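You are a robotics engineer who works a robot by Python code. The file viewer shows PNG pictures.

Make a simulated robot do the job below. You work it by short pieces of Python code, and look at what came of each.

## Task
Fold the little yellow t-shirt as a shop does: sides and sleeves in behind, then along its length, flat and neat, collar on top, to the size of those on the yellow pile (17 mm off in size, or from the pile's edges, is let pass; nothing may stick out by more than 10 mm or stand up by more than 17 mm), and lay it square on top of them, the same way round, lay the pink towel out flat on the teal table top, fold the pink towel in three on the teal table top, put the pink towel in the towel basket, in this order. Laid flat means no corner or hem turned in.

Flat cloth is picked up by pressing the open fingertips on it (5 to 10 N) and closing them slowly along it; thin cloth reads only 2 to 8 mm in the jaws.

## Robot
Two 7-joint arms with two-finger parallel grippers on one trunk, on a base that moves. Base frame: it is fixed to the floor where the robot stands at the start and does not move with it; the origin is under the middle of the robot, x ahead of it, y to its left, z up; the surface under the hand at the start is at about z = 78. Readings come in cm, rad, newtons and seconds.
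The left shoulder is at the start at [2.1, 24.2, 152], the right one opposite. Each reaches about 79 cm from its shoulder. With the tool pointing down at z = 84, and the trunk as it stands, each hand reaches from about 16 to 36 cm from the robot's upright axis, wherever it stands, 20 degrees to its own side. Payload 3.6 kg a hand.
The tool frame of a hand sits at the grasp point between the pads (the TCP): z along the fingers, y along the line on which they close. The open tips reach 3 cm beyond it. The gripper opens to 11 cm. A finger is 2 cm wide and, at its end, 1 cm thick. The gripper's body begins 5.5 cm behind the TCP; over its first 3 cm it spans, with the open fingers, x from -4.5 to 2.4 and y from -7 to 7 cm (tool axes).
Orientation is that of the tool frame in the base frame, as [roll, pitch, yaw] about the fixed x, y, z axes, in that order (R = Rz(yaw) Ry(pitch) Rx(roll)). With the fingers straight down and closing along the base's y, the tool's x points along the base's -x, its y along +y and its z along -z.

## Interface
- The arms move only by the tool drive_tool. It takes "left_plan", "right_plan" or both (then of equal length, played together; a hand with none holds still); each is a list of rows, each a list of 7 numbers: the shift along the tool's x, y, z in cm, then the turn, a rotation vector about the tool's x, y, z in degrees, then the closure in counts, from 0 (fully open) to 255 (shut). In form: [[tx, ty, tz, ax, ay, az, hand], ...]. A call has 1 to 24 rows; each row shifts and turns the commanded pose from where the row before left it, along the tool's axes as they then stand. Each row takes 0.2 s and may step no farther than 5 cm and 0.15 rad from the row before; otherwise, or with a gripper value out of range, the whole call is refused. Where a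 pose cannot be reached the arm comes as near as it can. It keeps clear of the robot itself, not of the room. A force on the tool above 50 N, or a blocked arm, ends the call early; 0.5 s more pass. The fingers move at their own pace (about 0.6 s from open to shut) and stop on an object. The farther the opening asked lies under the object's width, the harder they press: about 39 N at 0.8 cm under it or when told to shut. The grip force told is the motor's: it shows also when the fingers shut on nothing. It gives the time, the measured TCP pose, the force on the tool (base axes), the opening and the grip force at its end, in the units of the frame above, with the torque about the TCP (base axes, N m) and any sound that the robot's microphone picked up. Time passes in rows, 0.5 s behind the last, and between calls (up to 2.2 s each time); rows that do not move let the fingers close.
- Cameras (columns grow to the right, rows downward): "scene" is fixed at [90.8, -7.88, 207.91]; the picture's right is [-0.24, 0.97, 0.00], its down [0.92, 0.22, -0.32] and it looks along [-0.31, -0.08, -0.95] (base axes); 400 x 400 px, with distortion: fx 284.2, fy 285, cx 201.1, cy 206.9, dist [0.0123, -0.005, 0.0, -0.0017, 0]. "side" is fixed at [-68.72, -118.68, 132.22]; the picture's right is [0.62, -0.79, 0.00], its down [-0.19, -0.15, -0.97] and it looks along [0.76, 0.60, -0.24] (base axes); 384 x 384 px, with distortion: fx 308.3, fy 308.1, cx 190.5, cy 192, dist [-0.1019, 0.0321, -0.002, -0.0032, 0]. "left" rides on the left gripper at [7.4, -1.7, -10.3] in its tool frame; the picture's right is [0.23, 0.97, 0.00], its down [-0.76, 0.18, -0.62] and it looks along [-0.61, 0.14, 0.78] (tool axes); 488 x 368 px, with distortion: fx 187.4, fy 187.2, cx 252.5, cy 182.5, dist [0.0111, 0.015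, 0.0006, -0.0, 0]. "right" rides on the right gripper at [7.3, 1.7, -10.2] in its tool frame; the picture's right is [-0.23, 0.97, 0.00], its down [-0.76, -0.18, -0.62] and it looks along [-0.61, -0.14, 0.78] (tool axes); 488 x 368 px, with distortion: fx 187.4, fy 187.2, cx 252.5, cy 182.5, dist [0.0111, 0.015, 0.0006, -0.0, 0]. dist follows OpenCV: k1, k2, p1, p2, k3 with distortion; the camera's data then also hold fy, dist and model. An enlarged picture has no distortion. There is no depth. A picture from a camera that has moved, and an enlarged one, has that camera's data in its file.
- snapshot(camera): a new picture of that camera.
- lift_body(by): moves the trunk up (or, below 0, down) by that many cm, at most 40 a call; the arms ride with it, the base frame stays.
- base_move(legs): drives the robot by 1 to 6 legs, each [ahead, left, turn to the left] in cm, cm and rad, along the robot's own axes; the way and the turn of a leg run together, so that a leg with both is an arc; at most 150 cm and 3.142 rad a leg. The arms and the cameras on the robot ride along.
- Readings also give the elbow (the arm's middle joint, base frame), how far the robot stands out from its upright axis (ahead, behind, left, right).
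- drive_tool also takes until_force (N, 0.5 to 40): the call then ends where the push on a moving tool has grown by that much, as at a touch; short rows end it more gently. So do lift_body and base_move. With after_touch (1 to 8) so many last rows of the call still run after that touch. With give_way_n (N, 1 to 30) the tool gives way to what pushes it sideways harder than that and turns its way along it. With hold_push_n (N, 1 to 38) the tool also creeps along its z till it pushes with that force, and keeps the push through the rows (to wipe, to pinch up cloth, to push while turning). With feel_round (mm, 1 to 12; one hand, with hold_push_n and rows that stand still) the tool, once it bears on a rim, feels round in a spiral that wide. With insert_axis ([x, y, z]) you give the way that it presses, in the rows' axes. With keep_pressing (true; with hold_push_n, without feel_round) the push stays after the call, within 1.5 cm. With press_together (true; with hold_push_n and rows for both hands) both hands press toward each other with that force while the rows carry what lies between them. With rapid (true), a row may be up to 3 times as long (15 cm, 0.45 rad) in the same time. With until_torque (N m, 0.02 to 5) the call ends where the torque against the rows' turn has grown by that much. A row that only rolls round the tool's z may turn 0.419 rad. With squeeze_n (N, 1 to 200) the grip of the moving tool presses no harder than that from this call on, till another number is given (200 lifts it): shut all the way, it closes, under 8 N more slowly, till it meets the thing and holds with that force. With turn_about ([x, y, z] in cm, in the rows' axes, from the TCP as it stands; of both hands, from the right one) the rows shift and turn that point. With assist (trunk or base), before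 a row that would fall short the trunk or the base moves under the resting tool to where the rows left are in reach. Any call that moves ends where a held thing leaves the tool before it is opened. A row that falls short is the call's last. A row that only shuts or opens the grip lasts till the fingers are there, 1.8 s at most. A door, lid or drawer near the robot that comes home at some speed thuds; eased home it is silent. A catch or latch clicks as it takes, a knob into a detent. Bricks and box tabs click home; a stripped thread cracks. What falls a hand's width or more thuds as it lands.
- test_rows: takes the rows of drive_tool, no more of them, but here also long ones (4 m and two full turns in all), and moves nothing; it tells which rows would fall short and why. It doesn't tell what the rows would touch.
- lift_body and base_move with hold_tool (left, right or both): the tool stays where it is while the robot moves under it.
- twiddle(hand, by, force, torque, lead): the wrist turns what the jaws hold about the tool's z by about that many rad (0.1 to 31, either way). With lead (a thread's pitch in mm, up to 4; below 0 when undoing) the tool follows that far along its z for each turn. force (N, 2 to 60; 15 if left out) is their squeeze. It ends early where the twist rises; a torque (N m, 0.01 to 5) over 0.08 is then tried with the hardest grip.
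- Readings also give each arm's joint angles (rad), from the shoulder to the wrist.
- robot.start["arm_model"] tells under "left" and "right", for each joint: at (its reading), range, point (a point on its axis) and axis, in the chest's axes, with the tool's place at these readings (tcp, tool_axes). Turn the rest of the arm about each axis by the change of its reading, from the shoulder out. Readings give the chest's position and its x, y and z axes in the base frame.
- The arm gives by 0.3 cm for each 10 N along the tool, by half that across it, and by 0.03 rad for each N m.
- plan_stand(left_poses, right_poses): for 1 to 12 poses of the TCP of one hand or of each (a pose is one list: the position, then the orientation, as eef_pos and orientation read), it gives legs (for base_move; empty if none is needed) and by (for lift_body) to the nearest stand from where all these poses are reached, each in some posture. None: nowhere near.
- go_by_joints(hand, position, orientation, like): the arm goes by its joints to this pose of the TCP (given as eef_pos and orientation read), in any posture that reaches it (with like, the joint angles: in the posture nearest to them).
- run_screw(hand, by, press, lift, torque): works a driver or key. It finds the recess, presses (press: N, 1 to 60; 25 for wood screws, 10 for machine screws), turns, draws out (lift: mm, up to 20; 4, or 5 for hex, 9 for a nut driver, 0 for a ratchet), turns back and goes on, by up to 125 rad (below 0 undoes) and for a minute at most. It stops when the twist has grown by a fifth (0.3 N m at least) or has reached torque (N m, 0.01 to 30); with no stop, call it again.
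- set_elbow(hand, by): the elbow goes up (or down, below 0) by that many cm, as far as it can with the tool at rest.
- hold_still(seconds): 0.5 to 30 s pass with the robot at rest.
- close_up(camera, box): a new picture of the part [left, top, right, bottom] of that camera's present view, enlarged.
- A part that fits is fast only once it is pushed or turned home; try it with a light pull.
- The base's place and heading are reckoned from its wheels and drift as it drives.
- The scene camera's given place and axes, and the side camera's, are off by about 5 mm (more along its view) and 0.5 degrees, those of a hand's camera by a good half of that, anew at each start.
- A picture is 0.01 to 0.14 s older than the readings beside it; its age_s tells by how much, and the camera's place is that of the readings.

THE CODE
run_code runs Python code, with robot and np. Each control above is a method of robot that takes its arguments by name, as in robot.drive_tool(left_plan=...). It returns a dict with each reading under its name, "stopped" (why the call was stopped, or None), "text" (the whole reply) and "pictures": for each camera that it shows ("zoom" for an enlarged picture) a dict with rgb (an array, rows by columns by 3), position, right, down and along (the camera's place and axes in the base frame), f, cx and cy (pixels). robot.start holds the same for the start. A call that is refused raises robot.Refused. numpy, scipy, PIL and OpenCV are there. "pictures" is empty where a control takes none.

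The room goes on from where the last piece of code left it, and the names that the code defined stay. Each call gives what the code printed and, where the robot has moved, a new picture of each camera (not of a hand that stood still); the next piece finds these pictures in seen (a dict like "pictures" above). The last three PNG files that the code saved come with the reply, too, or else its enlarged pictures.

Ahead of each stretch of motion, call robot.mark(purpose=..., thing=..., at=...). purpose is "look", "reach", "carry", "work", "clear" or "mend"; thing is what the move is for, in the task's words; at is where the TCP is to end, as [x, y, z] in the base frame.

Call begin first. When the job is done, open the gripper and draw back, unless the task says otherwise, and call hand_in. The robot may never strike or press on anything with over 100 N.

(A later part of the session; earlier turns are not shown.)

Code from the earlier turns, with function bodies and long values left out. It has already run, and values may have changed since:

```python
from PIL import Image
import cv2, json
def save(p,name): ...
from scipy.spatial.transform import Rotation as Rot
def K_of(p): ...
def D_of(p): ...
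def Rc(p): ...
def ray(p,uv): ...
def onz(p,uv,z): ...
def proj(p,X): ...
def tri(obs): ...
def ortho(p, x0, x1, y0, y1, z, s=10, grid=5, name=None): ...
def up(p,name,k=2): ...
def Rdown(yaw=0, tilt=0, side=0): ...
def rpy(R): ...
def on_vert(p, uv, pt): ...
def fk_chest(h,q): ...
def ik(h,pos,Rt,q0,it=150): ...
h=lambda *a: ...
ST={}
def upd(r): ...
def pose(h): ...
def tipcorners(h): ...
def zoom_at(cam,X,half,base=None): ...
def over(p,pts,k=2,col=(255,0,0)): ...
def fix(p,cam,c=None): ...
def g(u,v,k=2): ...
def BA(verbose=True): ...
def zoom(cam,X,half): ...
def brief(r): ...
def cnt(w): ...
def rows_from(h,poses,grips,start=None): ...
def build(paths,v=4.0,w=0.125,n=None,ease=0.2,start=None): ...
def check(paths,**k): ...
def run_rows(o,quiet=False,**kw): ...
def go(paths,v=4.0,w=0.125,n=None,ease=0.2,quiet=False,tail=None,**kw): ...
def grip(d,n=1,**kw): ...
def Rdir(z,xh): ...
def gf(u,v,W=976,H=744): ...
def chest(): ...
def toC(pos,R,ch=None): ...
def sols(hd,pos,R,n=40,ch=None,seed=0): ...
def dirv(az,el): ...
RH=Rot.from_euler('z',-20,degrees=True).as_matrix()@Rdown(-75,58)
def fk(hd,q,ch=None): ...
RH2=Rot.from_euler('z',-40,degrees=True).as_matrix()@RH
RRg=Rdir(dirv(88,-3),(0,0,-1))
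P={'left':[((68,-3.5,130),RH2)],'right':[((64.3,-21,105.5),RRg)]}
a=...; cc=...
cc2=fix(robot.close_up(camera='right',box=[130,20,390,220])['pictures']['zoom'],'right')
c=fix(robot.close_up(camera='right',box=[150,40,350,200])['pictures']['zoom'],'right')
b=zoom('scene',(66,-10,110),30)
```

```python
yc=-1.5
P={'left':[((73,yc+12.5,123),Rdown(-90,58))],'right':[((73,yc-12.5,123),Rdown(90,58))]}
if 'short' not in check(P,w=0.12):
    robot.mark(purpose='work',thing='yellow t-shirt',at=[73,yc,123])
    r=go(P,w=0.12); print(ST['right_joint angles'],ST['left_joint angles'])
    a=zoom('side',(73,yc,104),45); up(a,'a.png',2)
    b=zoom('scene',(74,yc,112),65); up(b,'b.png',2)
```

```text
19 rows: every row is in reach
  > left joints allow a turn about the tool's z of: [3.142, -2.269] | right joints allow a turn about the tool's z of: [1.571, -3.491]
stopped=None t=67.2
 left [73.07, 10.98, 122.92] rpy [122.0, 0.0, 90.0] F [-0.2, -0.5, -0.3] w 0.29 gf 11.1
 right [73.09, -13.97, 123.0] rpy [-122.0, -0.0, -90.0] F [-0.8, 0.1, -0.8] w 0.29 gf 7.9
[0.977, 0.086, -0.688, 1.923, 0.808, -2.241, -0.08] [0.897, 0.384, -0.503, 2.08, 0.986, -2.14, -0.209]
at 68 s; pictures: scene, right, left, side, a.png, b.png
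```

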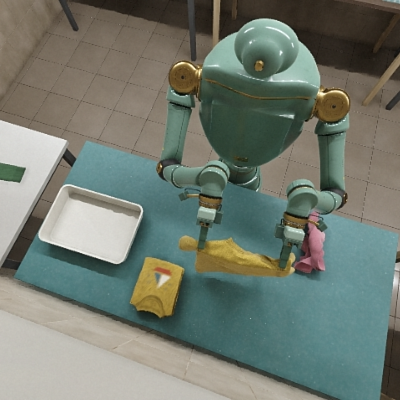

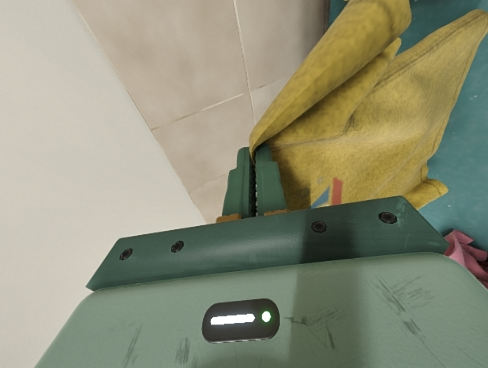

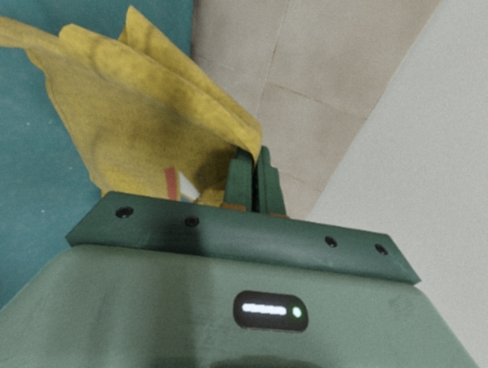

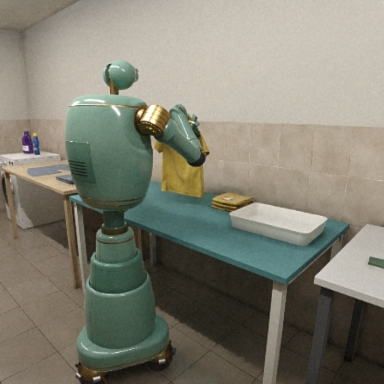

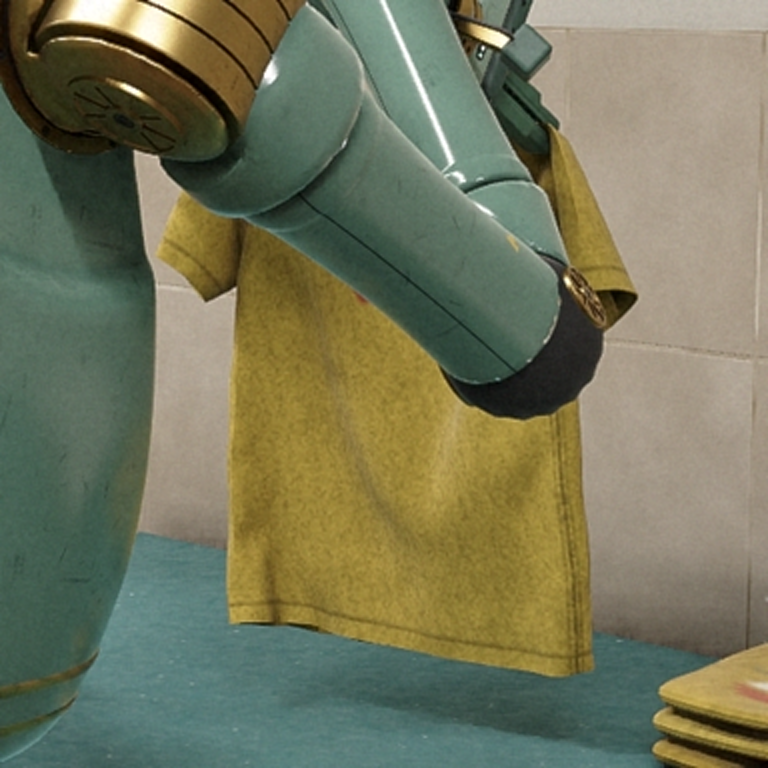

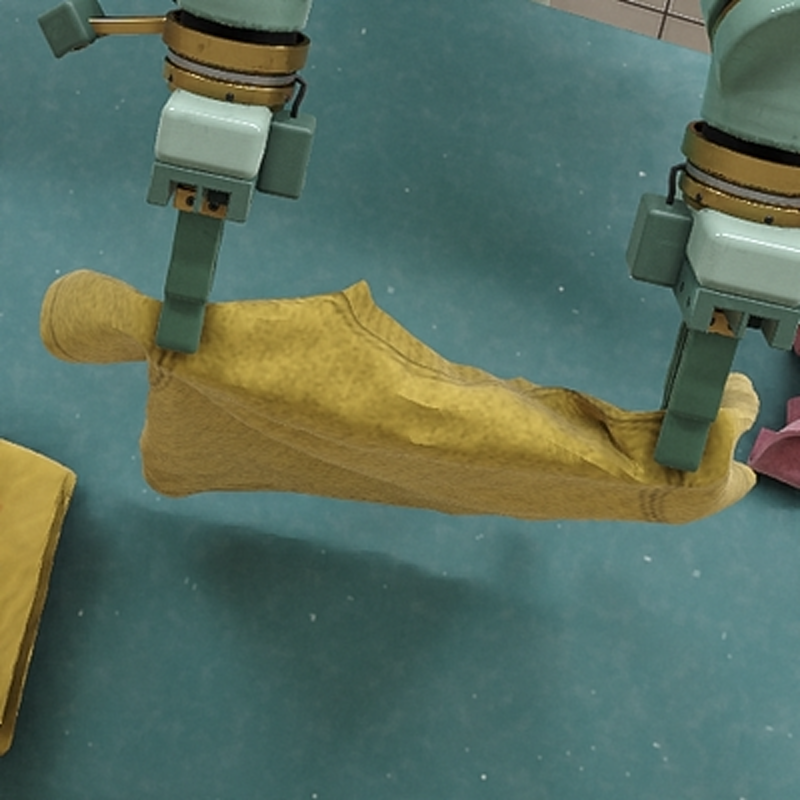

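```python
def Ry(a): return Rot.from_euler('y',a,degrees=True).as_matrix()
def Rz(a): return Rot.from_euler('z',a,degrees=True).as_matrix()
def Rx(a): return Rot.from_euler('x',a,degrees=True).as_matrix()
def at_tip(pt,R,d=3.0,gq=None): return (np.array(pt,float)-d*R[:,2],R,gq)
def lay_wp(x,z,t,half=12.6):
    return at_tip((x,yc+half,z),Rdown(-90,t)@Ry(-34),2.0), at_tip((x,yc-half,z),Rdown(90,t)@Ry(-10),2.0)
wps=[lay_wp(82,120,62)]
P1={'left':[w[0] for w in wps],'right':[w[1] for w in wps]}
check(P1)
wps=[lay_wp(82,120,62),lay_wp(81.5,115,60),lay_wp(70,104,48),lay_wp(57,91.5,34),lay_wp(46,82.5,20),lay_wp(42,80.2,14)]
P2={'left':[w[0] for w in wps],'right':[w[1] for w in wps]}
check(P2)
```

```text
6 rows: every row is in reach
24 rows: every row is in reach
at 68 s; pictures: scene, side
```

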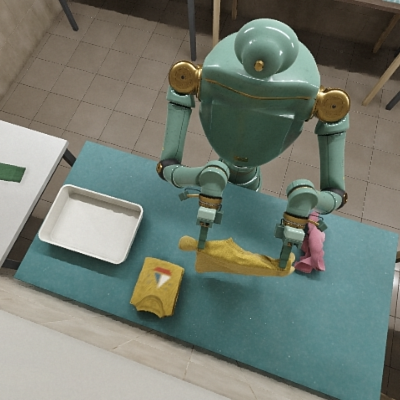

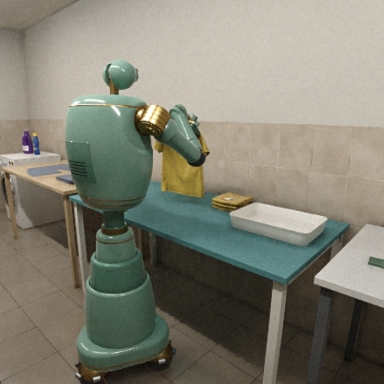

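```python
robot.mark(purpose='work',thing='yellow t-shirt',at=[80,yc,121])
r=go(P1,w=0.1)
a=zoom('side',(80,yc,102),45); up(a,'a.png',2)
b=zoom('scene',(82,yc,112),65); up(b,'b.png',2)
```

```text
> left joints allow a turn about the tool's z of: [1.92, -4.538] | right joints allow a turn about the tool's z of: [2.094, -3.84]
stopped=None t=70.5
 left [80.49, 12.24, 120.79] rpy [114.0, 15.0, 60.0] F [-0.2, -0.2, -0.3] w 0.29 gf 11.5
 right [80.25, -14.49, 120.93] rpy [-118.0, 5.0, -81.0] F [-0.9, 0.0, -0.7] w 0.29 gf 8.1
at 71 s; pictures: scene, right, left, side, a.png, b.png
```

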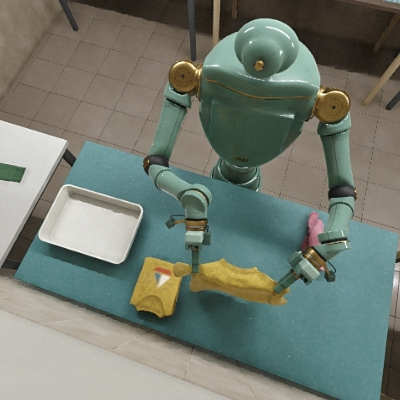

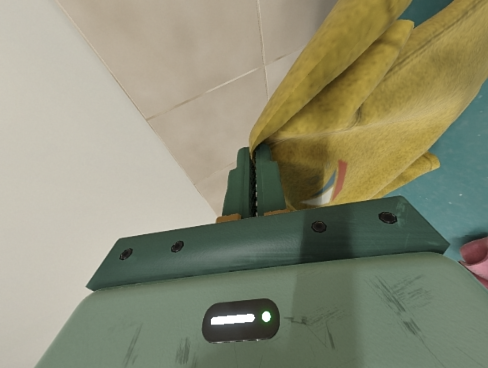

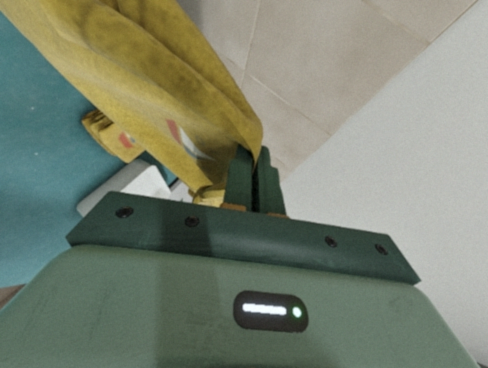

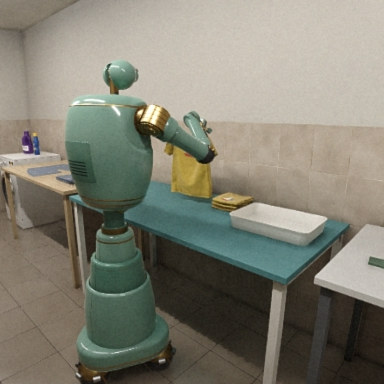

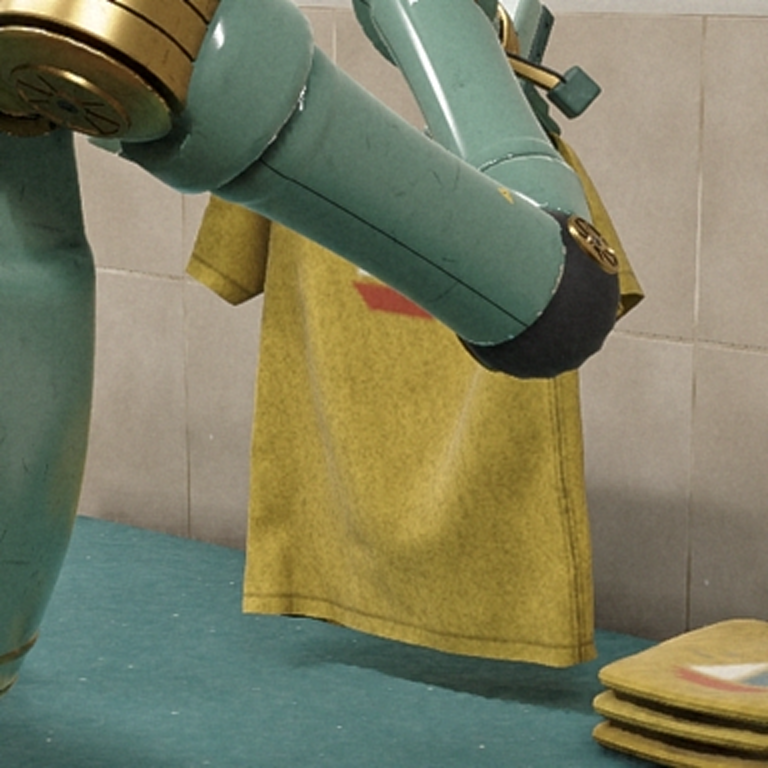

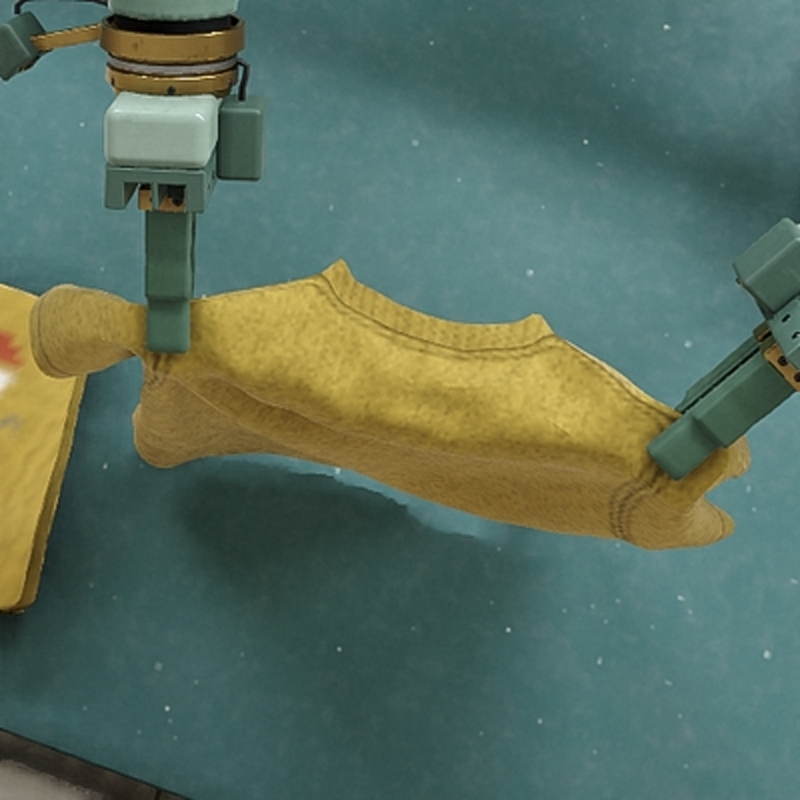

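```python
wps=[lay_wp(82,115,60,12.8),lay_wp(70,104,50,12.9),lay_wp(57,91.5,38,12.9),lay_wp(46,82.5,26,12.9),lay_wp(42,80.2,20,12.9)]
P2={'left':[w[0] for w in wps],'right':[w[1] for w in wps]}
if 'short' not in check(P2,v=3.4,ease=0.15):
    robot.mark(purpose='work',thing='yellow t-shirt',at=[42,yc,82])
    r=go(P2,v=3.4,ease=0.15); print(ST['right_joint angles'],ST['left_joint angles'])
    a=zoom('side',(60,yc,80),45); up(a,'a.png',2)
    b=zoom('scene',(60,yc,78),70); ortho(b,30,90,-32,28,78.5,s=15,name='b.png')
```

```text
20 rows: every row is in reach
  > left joints allow a turn about the tool's z of: [4.189, -4.538] | right joints allow a turn about the tool's z of: [2.269, -4.363]
stopped=None t=76.8
 left [41.4, 12.67, 81.81] rpy [156.0, 32.0, 77.0] F [0.4, -0.5, 0.1] w 0.27 gf 11.4
 right [41.27, -14.73, 82.05] rpy [-160.0, 9.0, -87.0] F [-0.4, 0.0, -0.1] w 0.29 gf 8.1
[0.051, 0.506, -1.103, 2.082, 0.417, -1.573, 0.054] [-0.475, 0.641, -0.257, 2.039, 1.159, -0.944, -1.211]
at 77 s; pictures: scene, right, left, side, a.png, b.png
```

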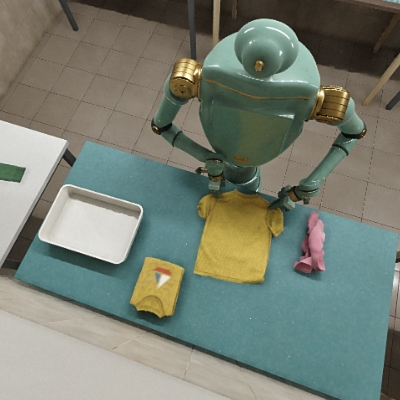

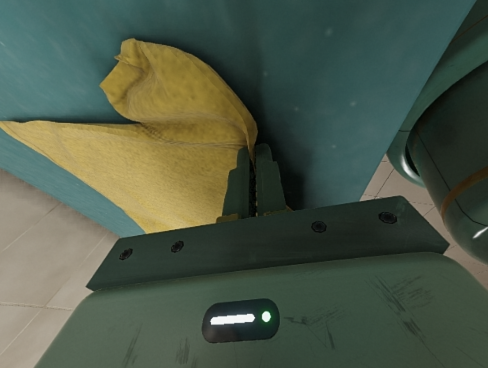

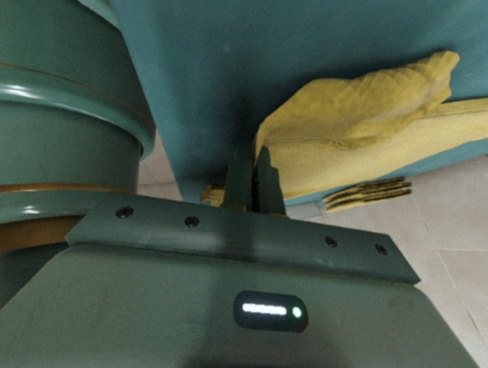

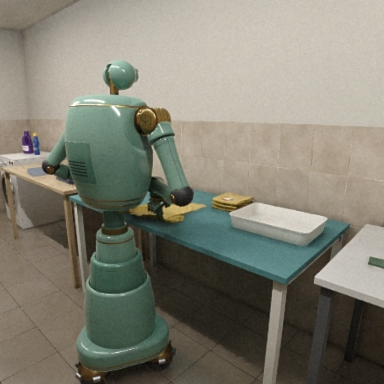

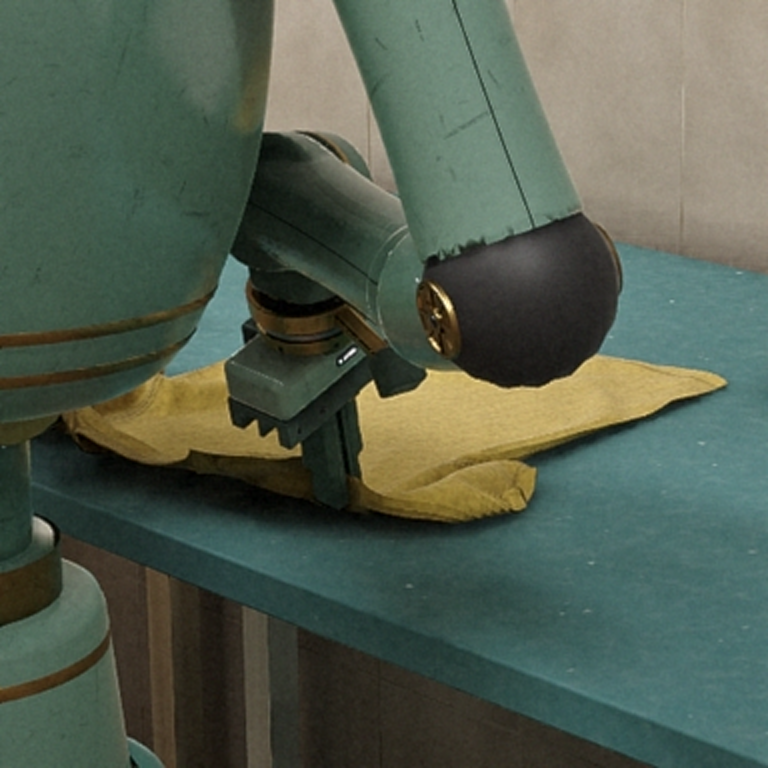

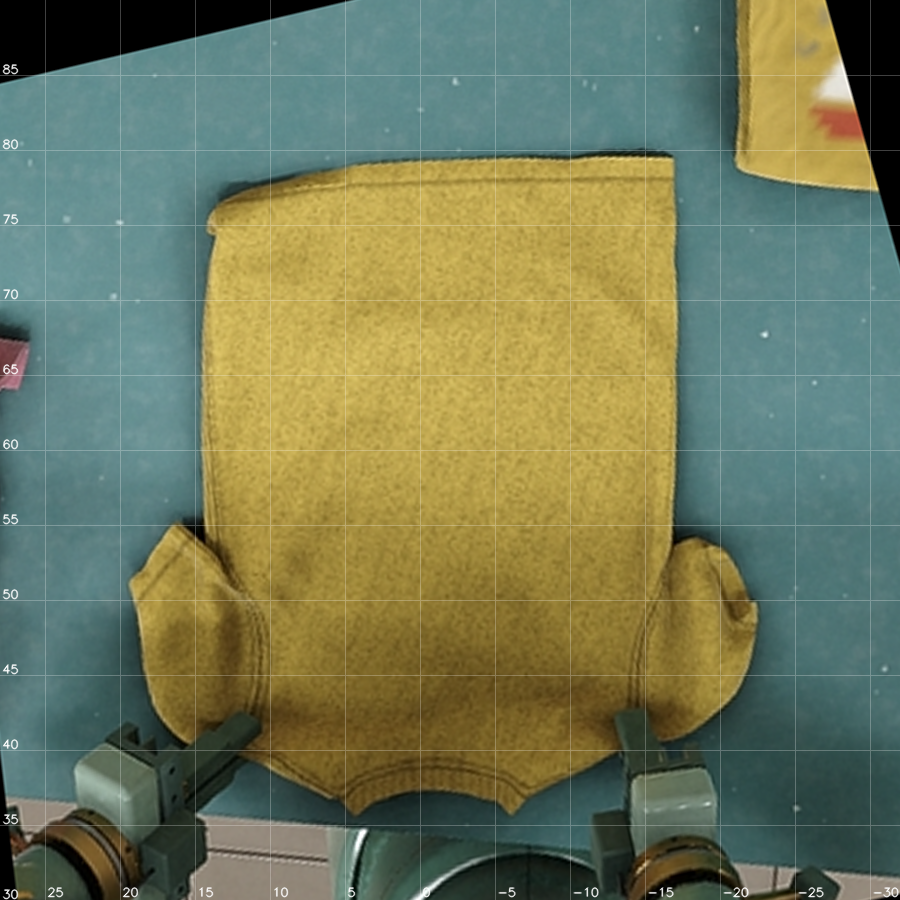

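```python
b1=zoom('scene',(76,10,78),20); up(b1,'a.png',2)
b2=zoom('scene',(49,-19,79),20); b3=zoom('scene',(49,15,79),20)
Image.fromarray(np.hstack([ortho(b3,38,58,6,26,79,s=35,grid=0),ortho(b2,38,58,-29,-9,79,s=35,grid=0)])).save('b.png')
z=zoom('right',(50,-20,79),70); up(z,'c.png',2)
```

```text
at 77 s; pictures: a.png, b.png, c.png
```

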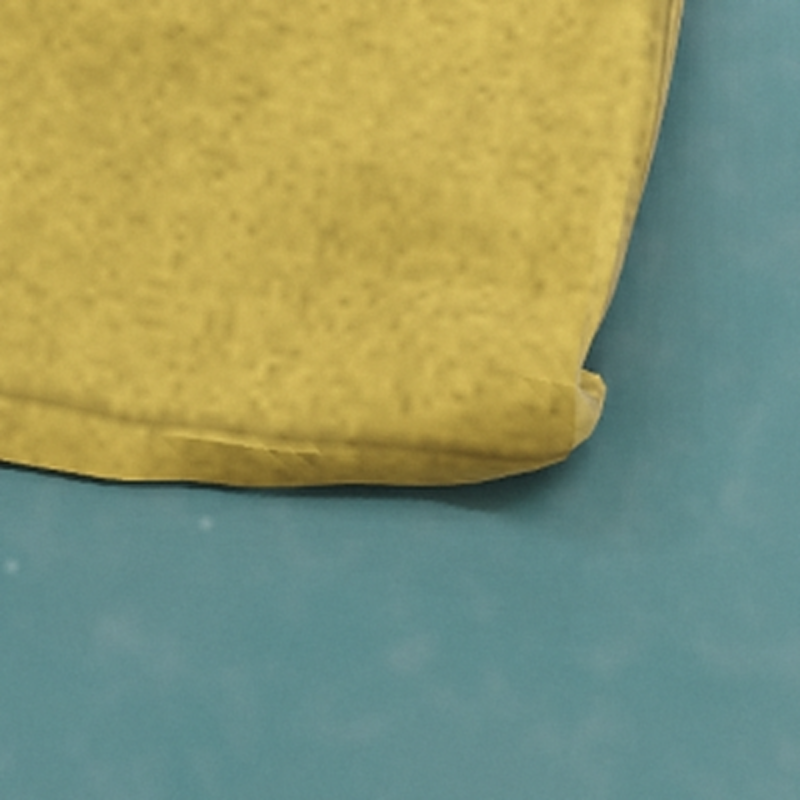

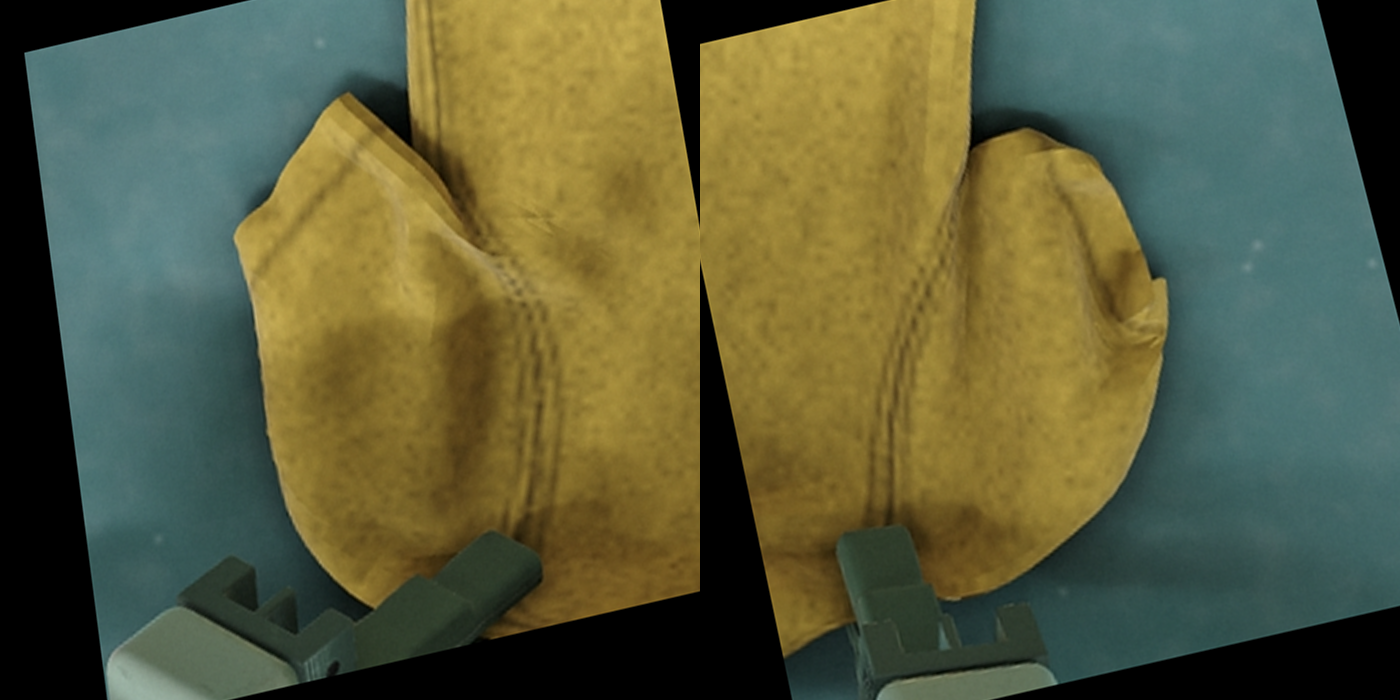

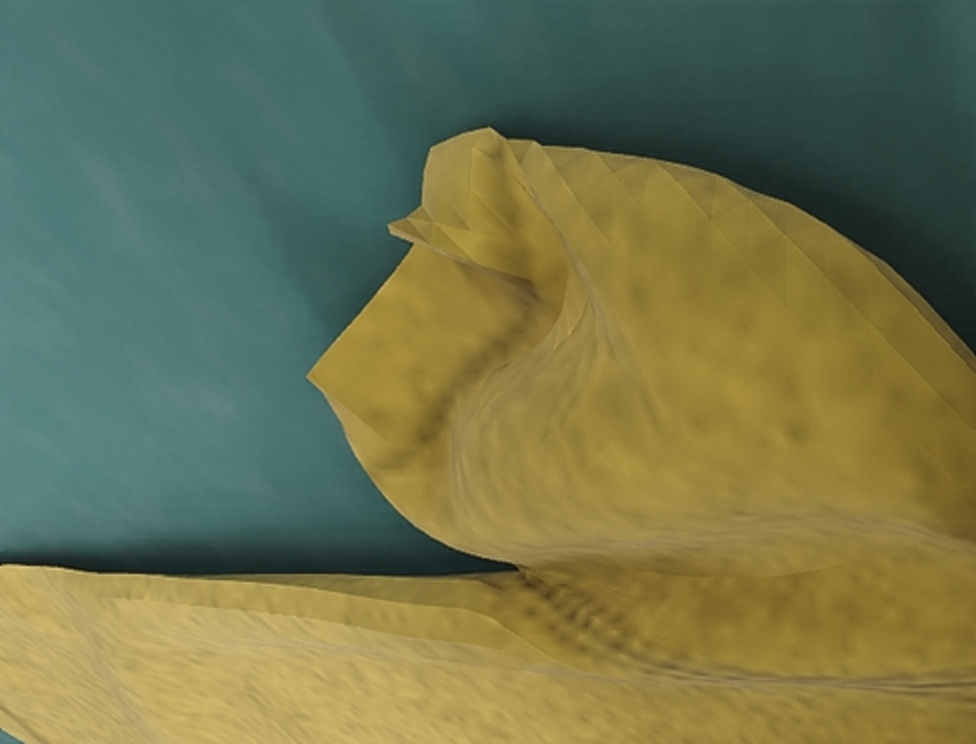

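```python
pl,Rl=pose('left'); pr,Rr=pose('right')
Ls=Rdown(-70,0); Rs_=Rdown(70,0)
P={'left':[(pl+np.array([-1.0,0,-0.3]),Rl,cnt(3.0)),(pl+np.array([-1.5,2.5,5.0]),Rl,cnt(3.5)),((49,20,91),Ls,cnt(5))],
   'right':[(pr+np.array([-1.0,0,-0.3]),Rr,cnt(3.0)),(pr+np.array([-1.5,-1,5.0]),Rr,cnt(3.5)),((48,-23,91),Rs_,cnt(5))]}
o1=build({k:v[:1] for k,v in P.items()},n=3)
o2=build({k:v[1:] for k,v in P.items()},start={k:v[0][:2] for k,v in P.items()},v=3.0)
for k in o2:
    for i,row in enumerate(o2[k]): row[6]=int(np.interp(i,[0,len(o2[k])-1],[cnt(3.0),cnt(5)]))
o={k:o1[k]+o2[k] for k in P}
t=robot.test_rows(left_plan=o['left'],right_plan=o['right'])['text']; print(t)
if 'short' not in t:
    robot.mark(purpose='clear',thing='yellow t-shirt',at=[49,20,91])
    r=run_rows(o); print(ST['right_joint angles'],ST['left_joint angles'])
    b=zoom('scene',(60,yc,78),70); ortho(b,30,90,-32,28,78.5,s=15,name='b.png')
    zR=zoom('right',(49,-20,79),75); up(zR,'c.png',2)
    zL=zoom('left',(49,17,79),75); up(zL,'a.png',2)
```

```text
every row is in reach
  > left joints allow a turn about the tool's z of: [3.316, -2.793] | right joints allow a turn about the tool's z of: [2.269, -3.665]
stopped=None t=82.1
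 left [49.0, 20.06, 91.0] rpy [180.0, 0.0, 110.0] F [0.1, -0.2, 0.0] w 4.85 gf 0.0
 right [48.05, -23.01, 91.04] rpy [180.0, 0.0, -110.0] F [-0.2, -0.2, 0.0] w 5.04 gf 0.1
[0.454, 0.625, -0.951, 2.145, 1.504, -2.253, 0.695] [0.127, 0.773, -0.463, 2.161, 1.489, -2.18, 0.274]
at 82 s; pictures: scene, right, left, side, b.png, c.png, a.png
```

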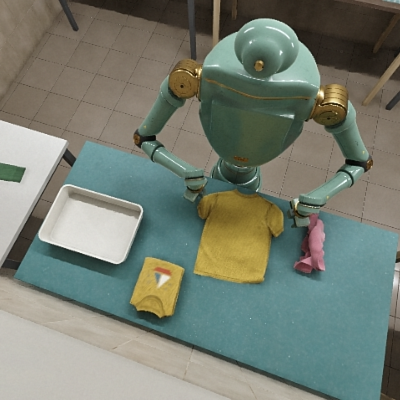

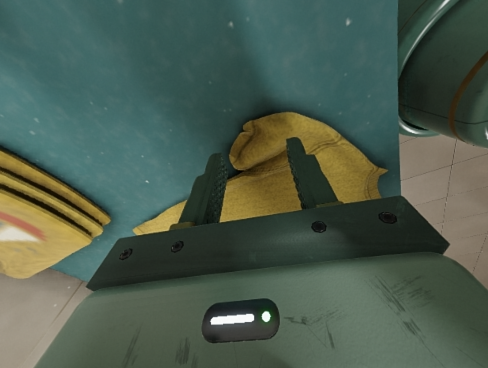

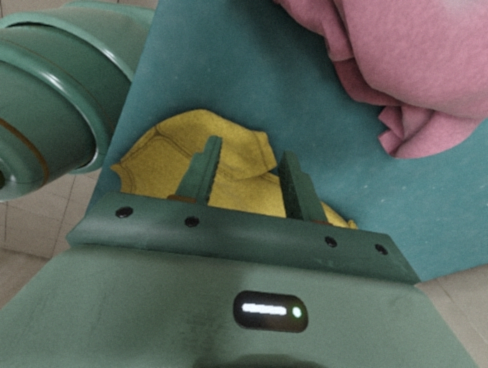

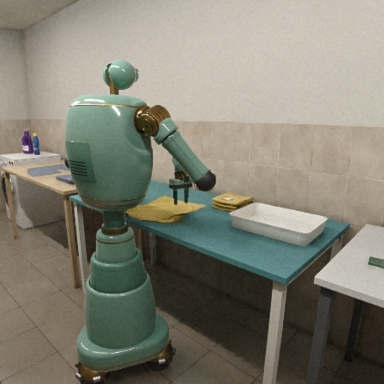

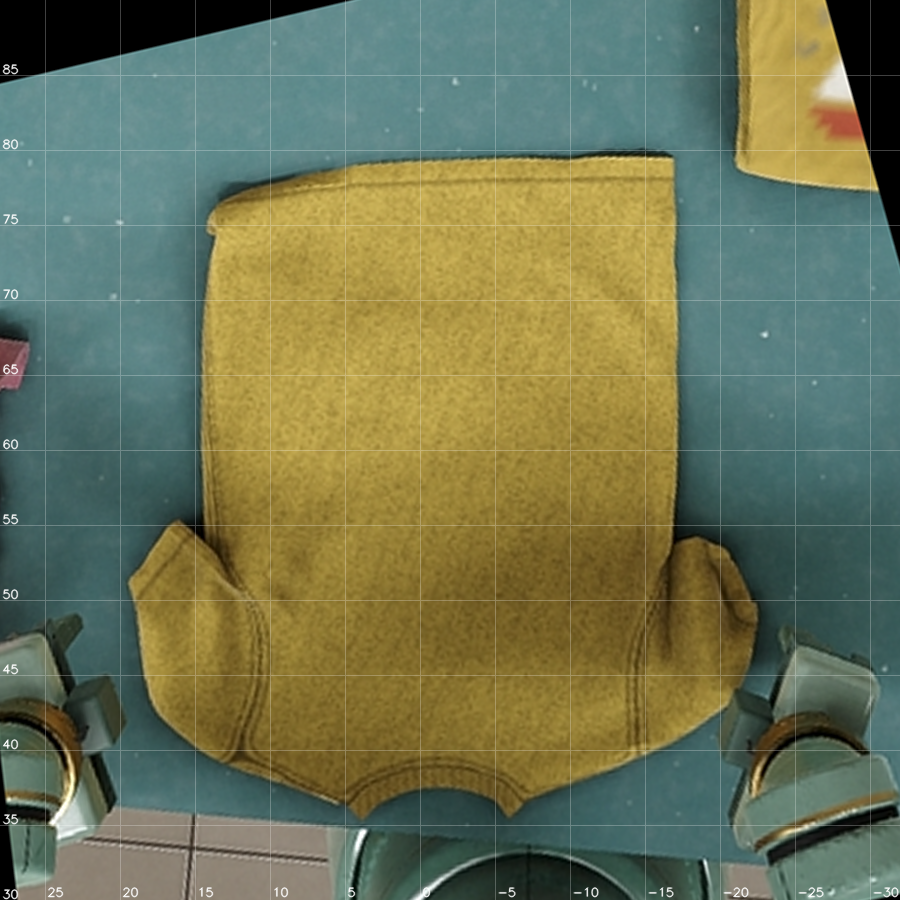

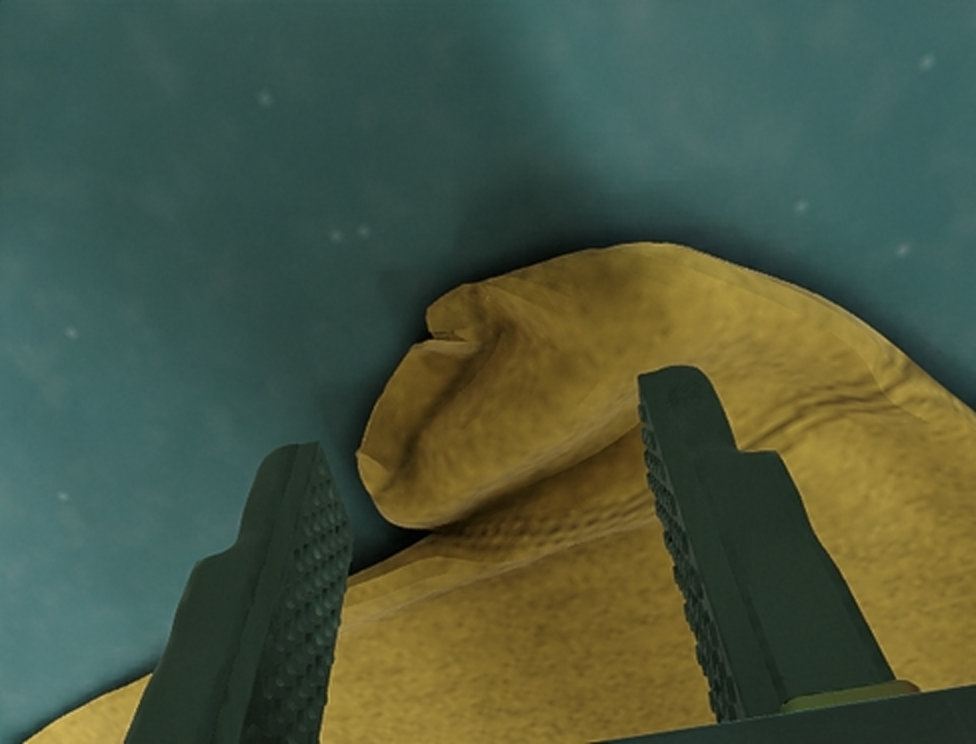

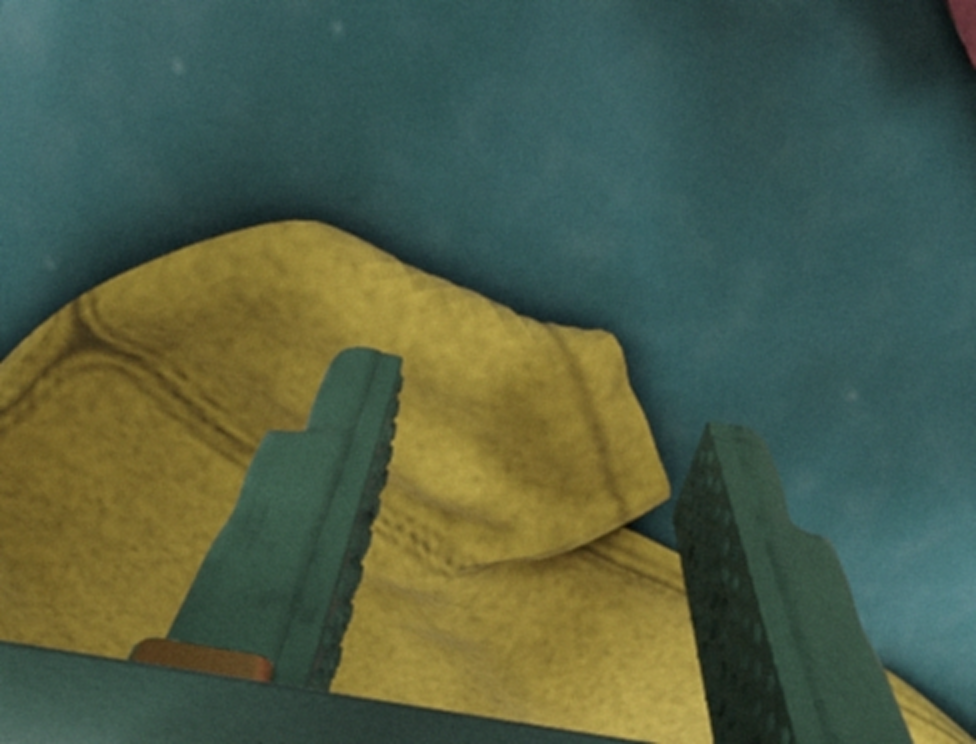

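```python
b2=zoom('scene',(49,-19,79),18); b3=zoom('scene',(49,15,79),18)
Image.fromarray(np.hstack([cv2.resize(x['rgb'],None,fx=2,fy=2,interpolation=cv2.INTER_CUBIC) for x in(b2,b3)])).save('a.png')
a=zoom('side',(49,-19,79),16); up(a,'c.png',2)
```

```text
at 82 s; pictures: a.png, c.png
```

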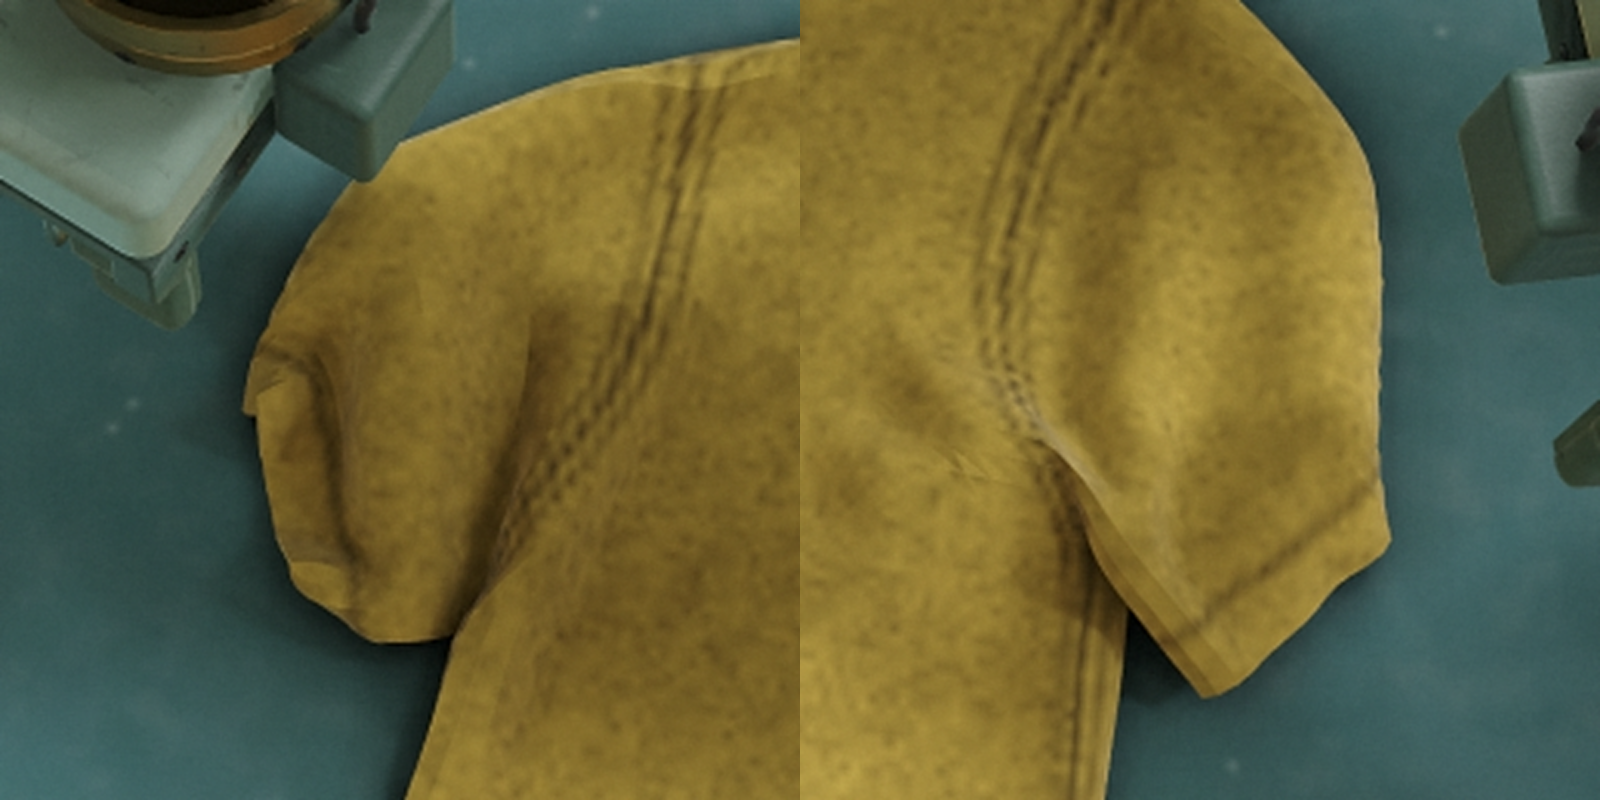

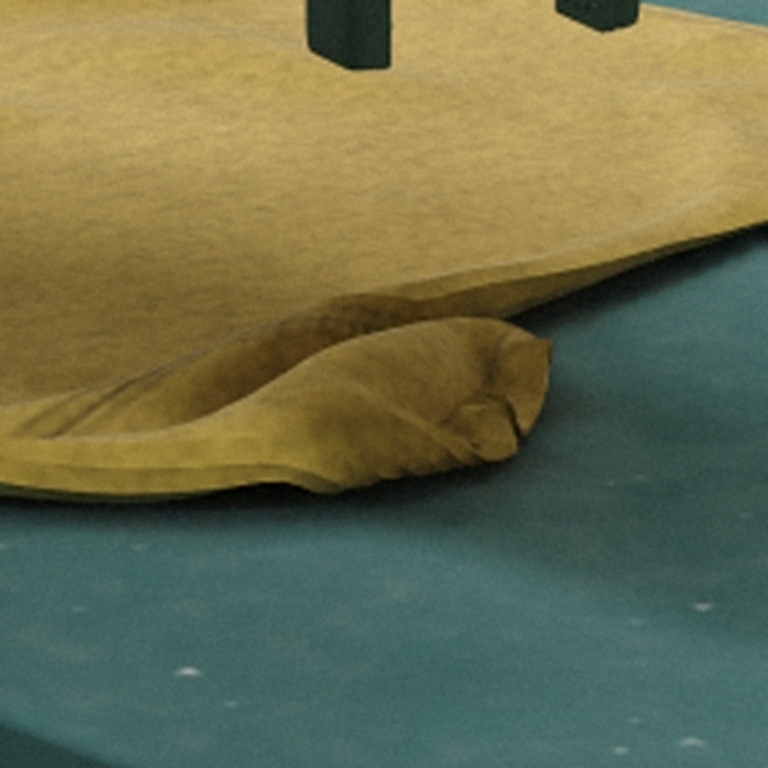

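```python
print('R underarm',tri([(b2,g(291,564)),(zR,g(358,453)),(a,g(552,342))]))
print('R notch',tri([(b2,g(258,402)),(zR,g(412,345)),(a,g(510,405))]))
print('R outer',tri([(b2,g(245,412)),(zR,g(428,312)),(a,g(516,455))]))
print('L underarm',tri([(b3,g(408,697)),(zL,g(668,497))]))
print('L outer',tri([(b3,g(590,540)),(zL,g(612,333))]))
print('L shoulder',onz(zL,g(85,320),79))
```

```text
R underarm (array([ 53.21727753, -20.31868228,  79.3582719 ]), [np.float64(0.12426195260980905), np.float64(0.24657292471075795), np.float64(0.14619304858720206)])
R notch (array([ 49.97305302, -21.89130791,  79.18875245]), [np.float64(0.20201639083996942), np.float64(0.2718593471802811), np.float64(0.17897123302342868)])
R outer (array([ 49.70197758, -22.15220787,  78.06785297]), [np.float64(0.18147285567902524), np.float64(0.2812764581884806), np.float64(0.12586909736016152)])
L underarm (array([55.41387797, 16.25472792, 78.71528648]), [np.float64(0.03613540392667318), np.float64(0.03613540392667009)])
L outer (array([51.20285425, 19.44665842, 78.65740314]), [np.float64(0.01736264231166756), np.float64(0.017362642311663727)])
L shoulder [39.88519573 12.72024285 79.        ]
at 82 s; pictures: none, as the robot has not moved
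```

```python
Lg=Rdown(-37,0); Rg=Rdown(27,0)
P={'left':[((52.4,16.4,85.5),Lg,cnt(2.9)),((52.65,16.3,81.7),Lg)],'right':[((50.8,-19.7,85.5),Rg,cnt(2.9)),((50.95,-19.7,81.7),Rg)]}
robot.mark(purpose='reach',thing='yellow t-shirt sleeves',at=[52.65,16.3,81.2])
r=go(P,v=3)
r=run_rows({k:[[0,0,0,0,0,0,cnt(2.9)]]*4+[[0,0,0,0,0,0,int(c)] for c in np.linspace(cnt(2.9),255,7)[1:]] for k in P},hold_push_n=6)
print(r['text'])
zR=fix(robot.close_up(camera='right',box=[180,90,330,200])['pictures']['zoom'],'right'); zL=fix(robot.close_up(camera='left',box=[180,90,330,200])['pictures']['zoom'],'left')
up(np.hstack([zR['rgb'],zL['rgb']]),'a.png',1.6)
```

```text
> left joints allow a turn about the tool's z of: [3.665, -2.618] | right joints allow a turn about the tool's z of: [2.269, -4.363]
stopped=None t=84.9
 left [52.6, 16.31, 81.63] rpy [180.0, -0.0, 143.0] F [-0.3, -0.2, 0.6] w 2.75 gf 0.4
 right [50.97, -19.69, 81.67] rpy [-180.0, 0.0, -153.0] F [-0.1, 0.0, 0.1] w 2.85 gf 0.0
  > left joints allow a turn about the tool's z of: [3.665, -2.618] | right joints allow a turn about the tool's z of: [2.443, -4.363]
stopped=None t=88.4
 left [52.61, 16.36, 81.48] rpy [-180.0, -0.0, 143.0] F [-0.6, -0.6, 6.4] w 0.37 gf 38.7
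 right [51.0, -19.65, 81.27] rpy [180.0, 0.0, -153.0] F [-0.8, 0.3, 5.8] w 0.3 gf 38.8
time_s: 88.4
left_eef_pos: [52.61, 16.36, 81.48]
left_orientation: [-3.14, -0.002, 2.496]
left_ft_force: [-0.6, -0.6, 6.4]
left_mean force: [-0.33, -0.67, 5.44]
left_moment: [0.03, 0.09, 0.0]
left_width: 0.37
left_gripper_force: 38.7
left_joint angles: [0.176, 0.513, -0.546, 1.777, 1.129, -1.944, 0.565]
left_elbow: [27.78, 31.02, 102.4]
right_eef_pos: [51.0, -19.65, 81.27]
right_orientation: [3.138, 0.007, -2.663]
right_ft_force: [-0.8, 0.3, 5.8]
right_mean force: [-0.49, 0.44, 5.05]
right_moment: [0.01, 0.01, -0.01]
right_width: 0.3
right_gripper_force: 38.8
right_joint angles: [0.37, 0.417, -0.941, 1.747, 1.115, -1.927, 1.066]
right_elbow: [32.4, -41.9, 102.31]
left joints allow a turn about the tool's z of: [3.665, -2.618]
right joints allow a turn about the tool's z of: [2.443, -4.363]
trunk travel left (down, up): [-41.3, 35.0]
robot x, y, heading: [17.69, -7.35, 0.001]
stands out: [40.0, 33.0, 46.0, 42.0]
chest position: [20.0, -7.16, 130.01]
chest axes: [[0.9979, -0.0041, -0.0648], [0.0041, 1.0, 0.0], [0.0648, -0.0003, 0.9979]]
at 88 s; pictures: scene, right, left, side, a.png
```

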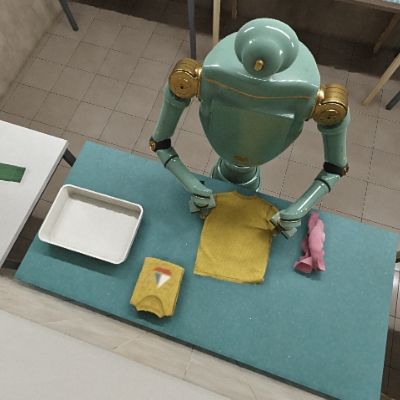

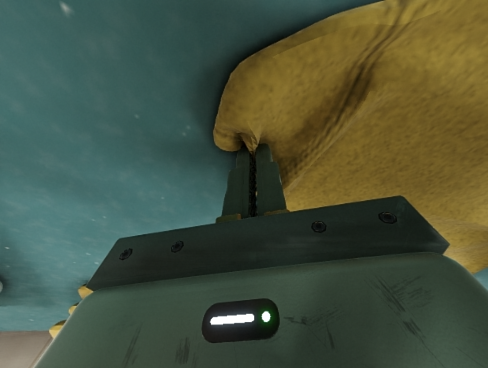

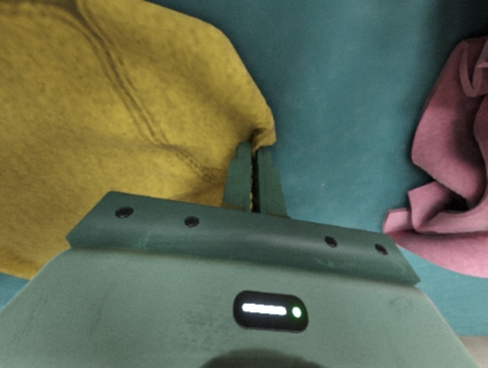

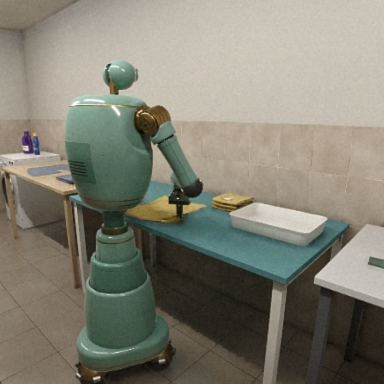

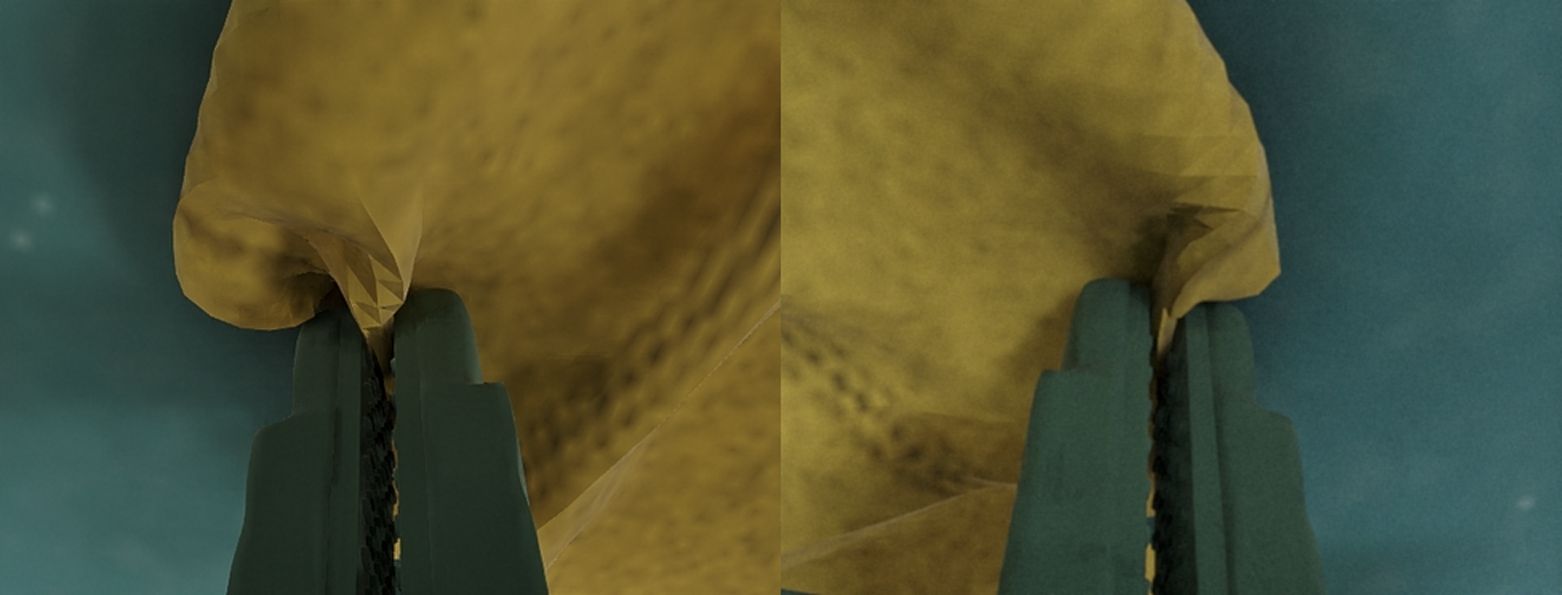

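```python
P={'left':[((52.3,16.6,84),Lg),((51.3,17,87.3),Rdown(-30,0))],'right':[((50.8,-19.8,84),Rg),((50.5,-20,87.3),Rdown(27,0))]}
robot.mark(purpose='work',thing='yellow t-shirt sleeves',at=[51.3,17,87.3])
r=go(P,v=2)
zR=fix(robot.close_up(camera='right',box=[130,0,400,205])['pictures']['zoom'],'right'); zL=fix(robot.close_up(camera='left',box=[110,0,380,205])['pictures']['zoom'],'left')
up(np.hstack([zR['rgb'],zL['rgb']]),'a.png',1.6)
b=zoom('scene',(60,yc,78),70); ortho(b,30,90,-32,28,78.5,s=15,name='b.png')
a=zoom('side',(49,-19,81),20); up(a,'c.png',2)
```

```text
> left joints allow a turn about the tool's z of: [4.014, -2.618] | right joints allow a turn about the tool's z of: [2.094, -4.363]
stopped=None t=89.6
 left [51.26, 17.03, 87.04] rpy [180.0, 0.0, 150.0] F [0.5, -0.7, -0.2] w 0.37 gf 39.1
 right [50.47, -20.01, 87.1] rpy [-180.0, -0.0, -153.0] F [-0.2, 0.6, -0.4] w 0.3 gf 38.6
at 90 s; pictures: scene, right, left, side, a.png, b.png, c.png
```

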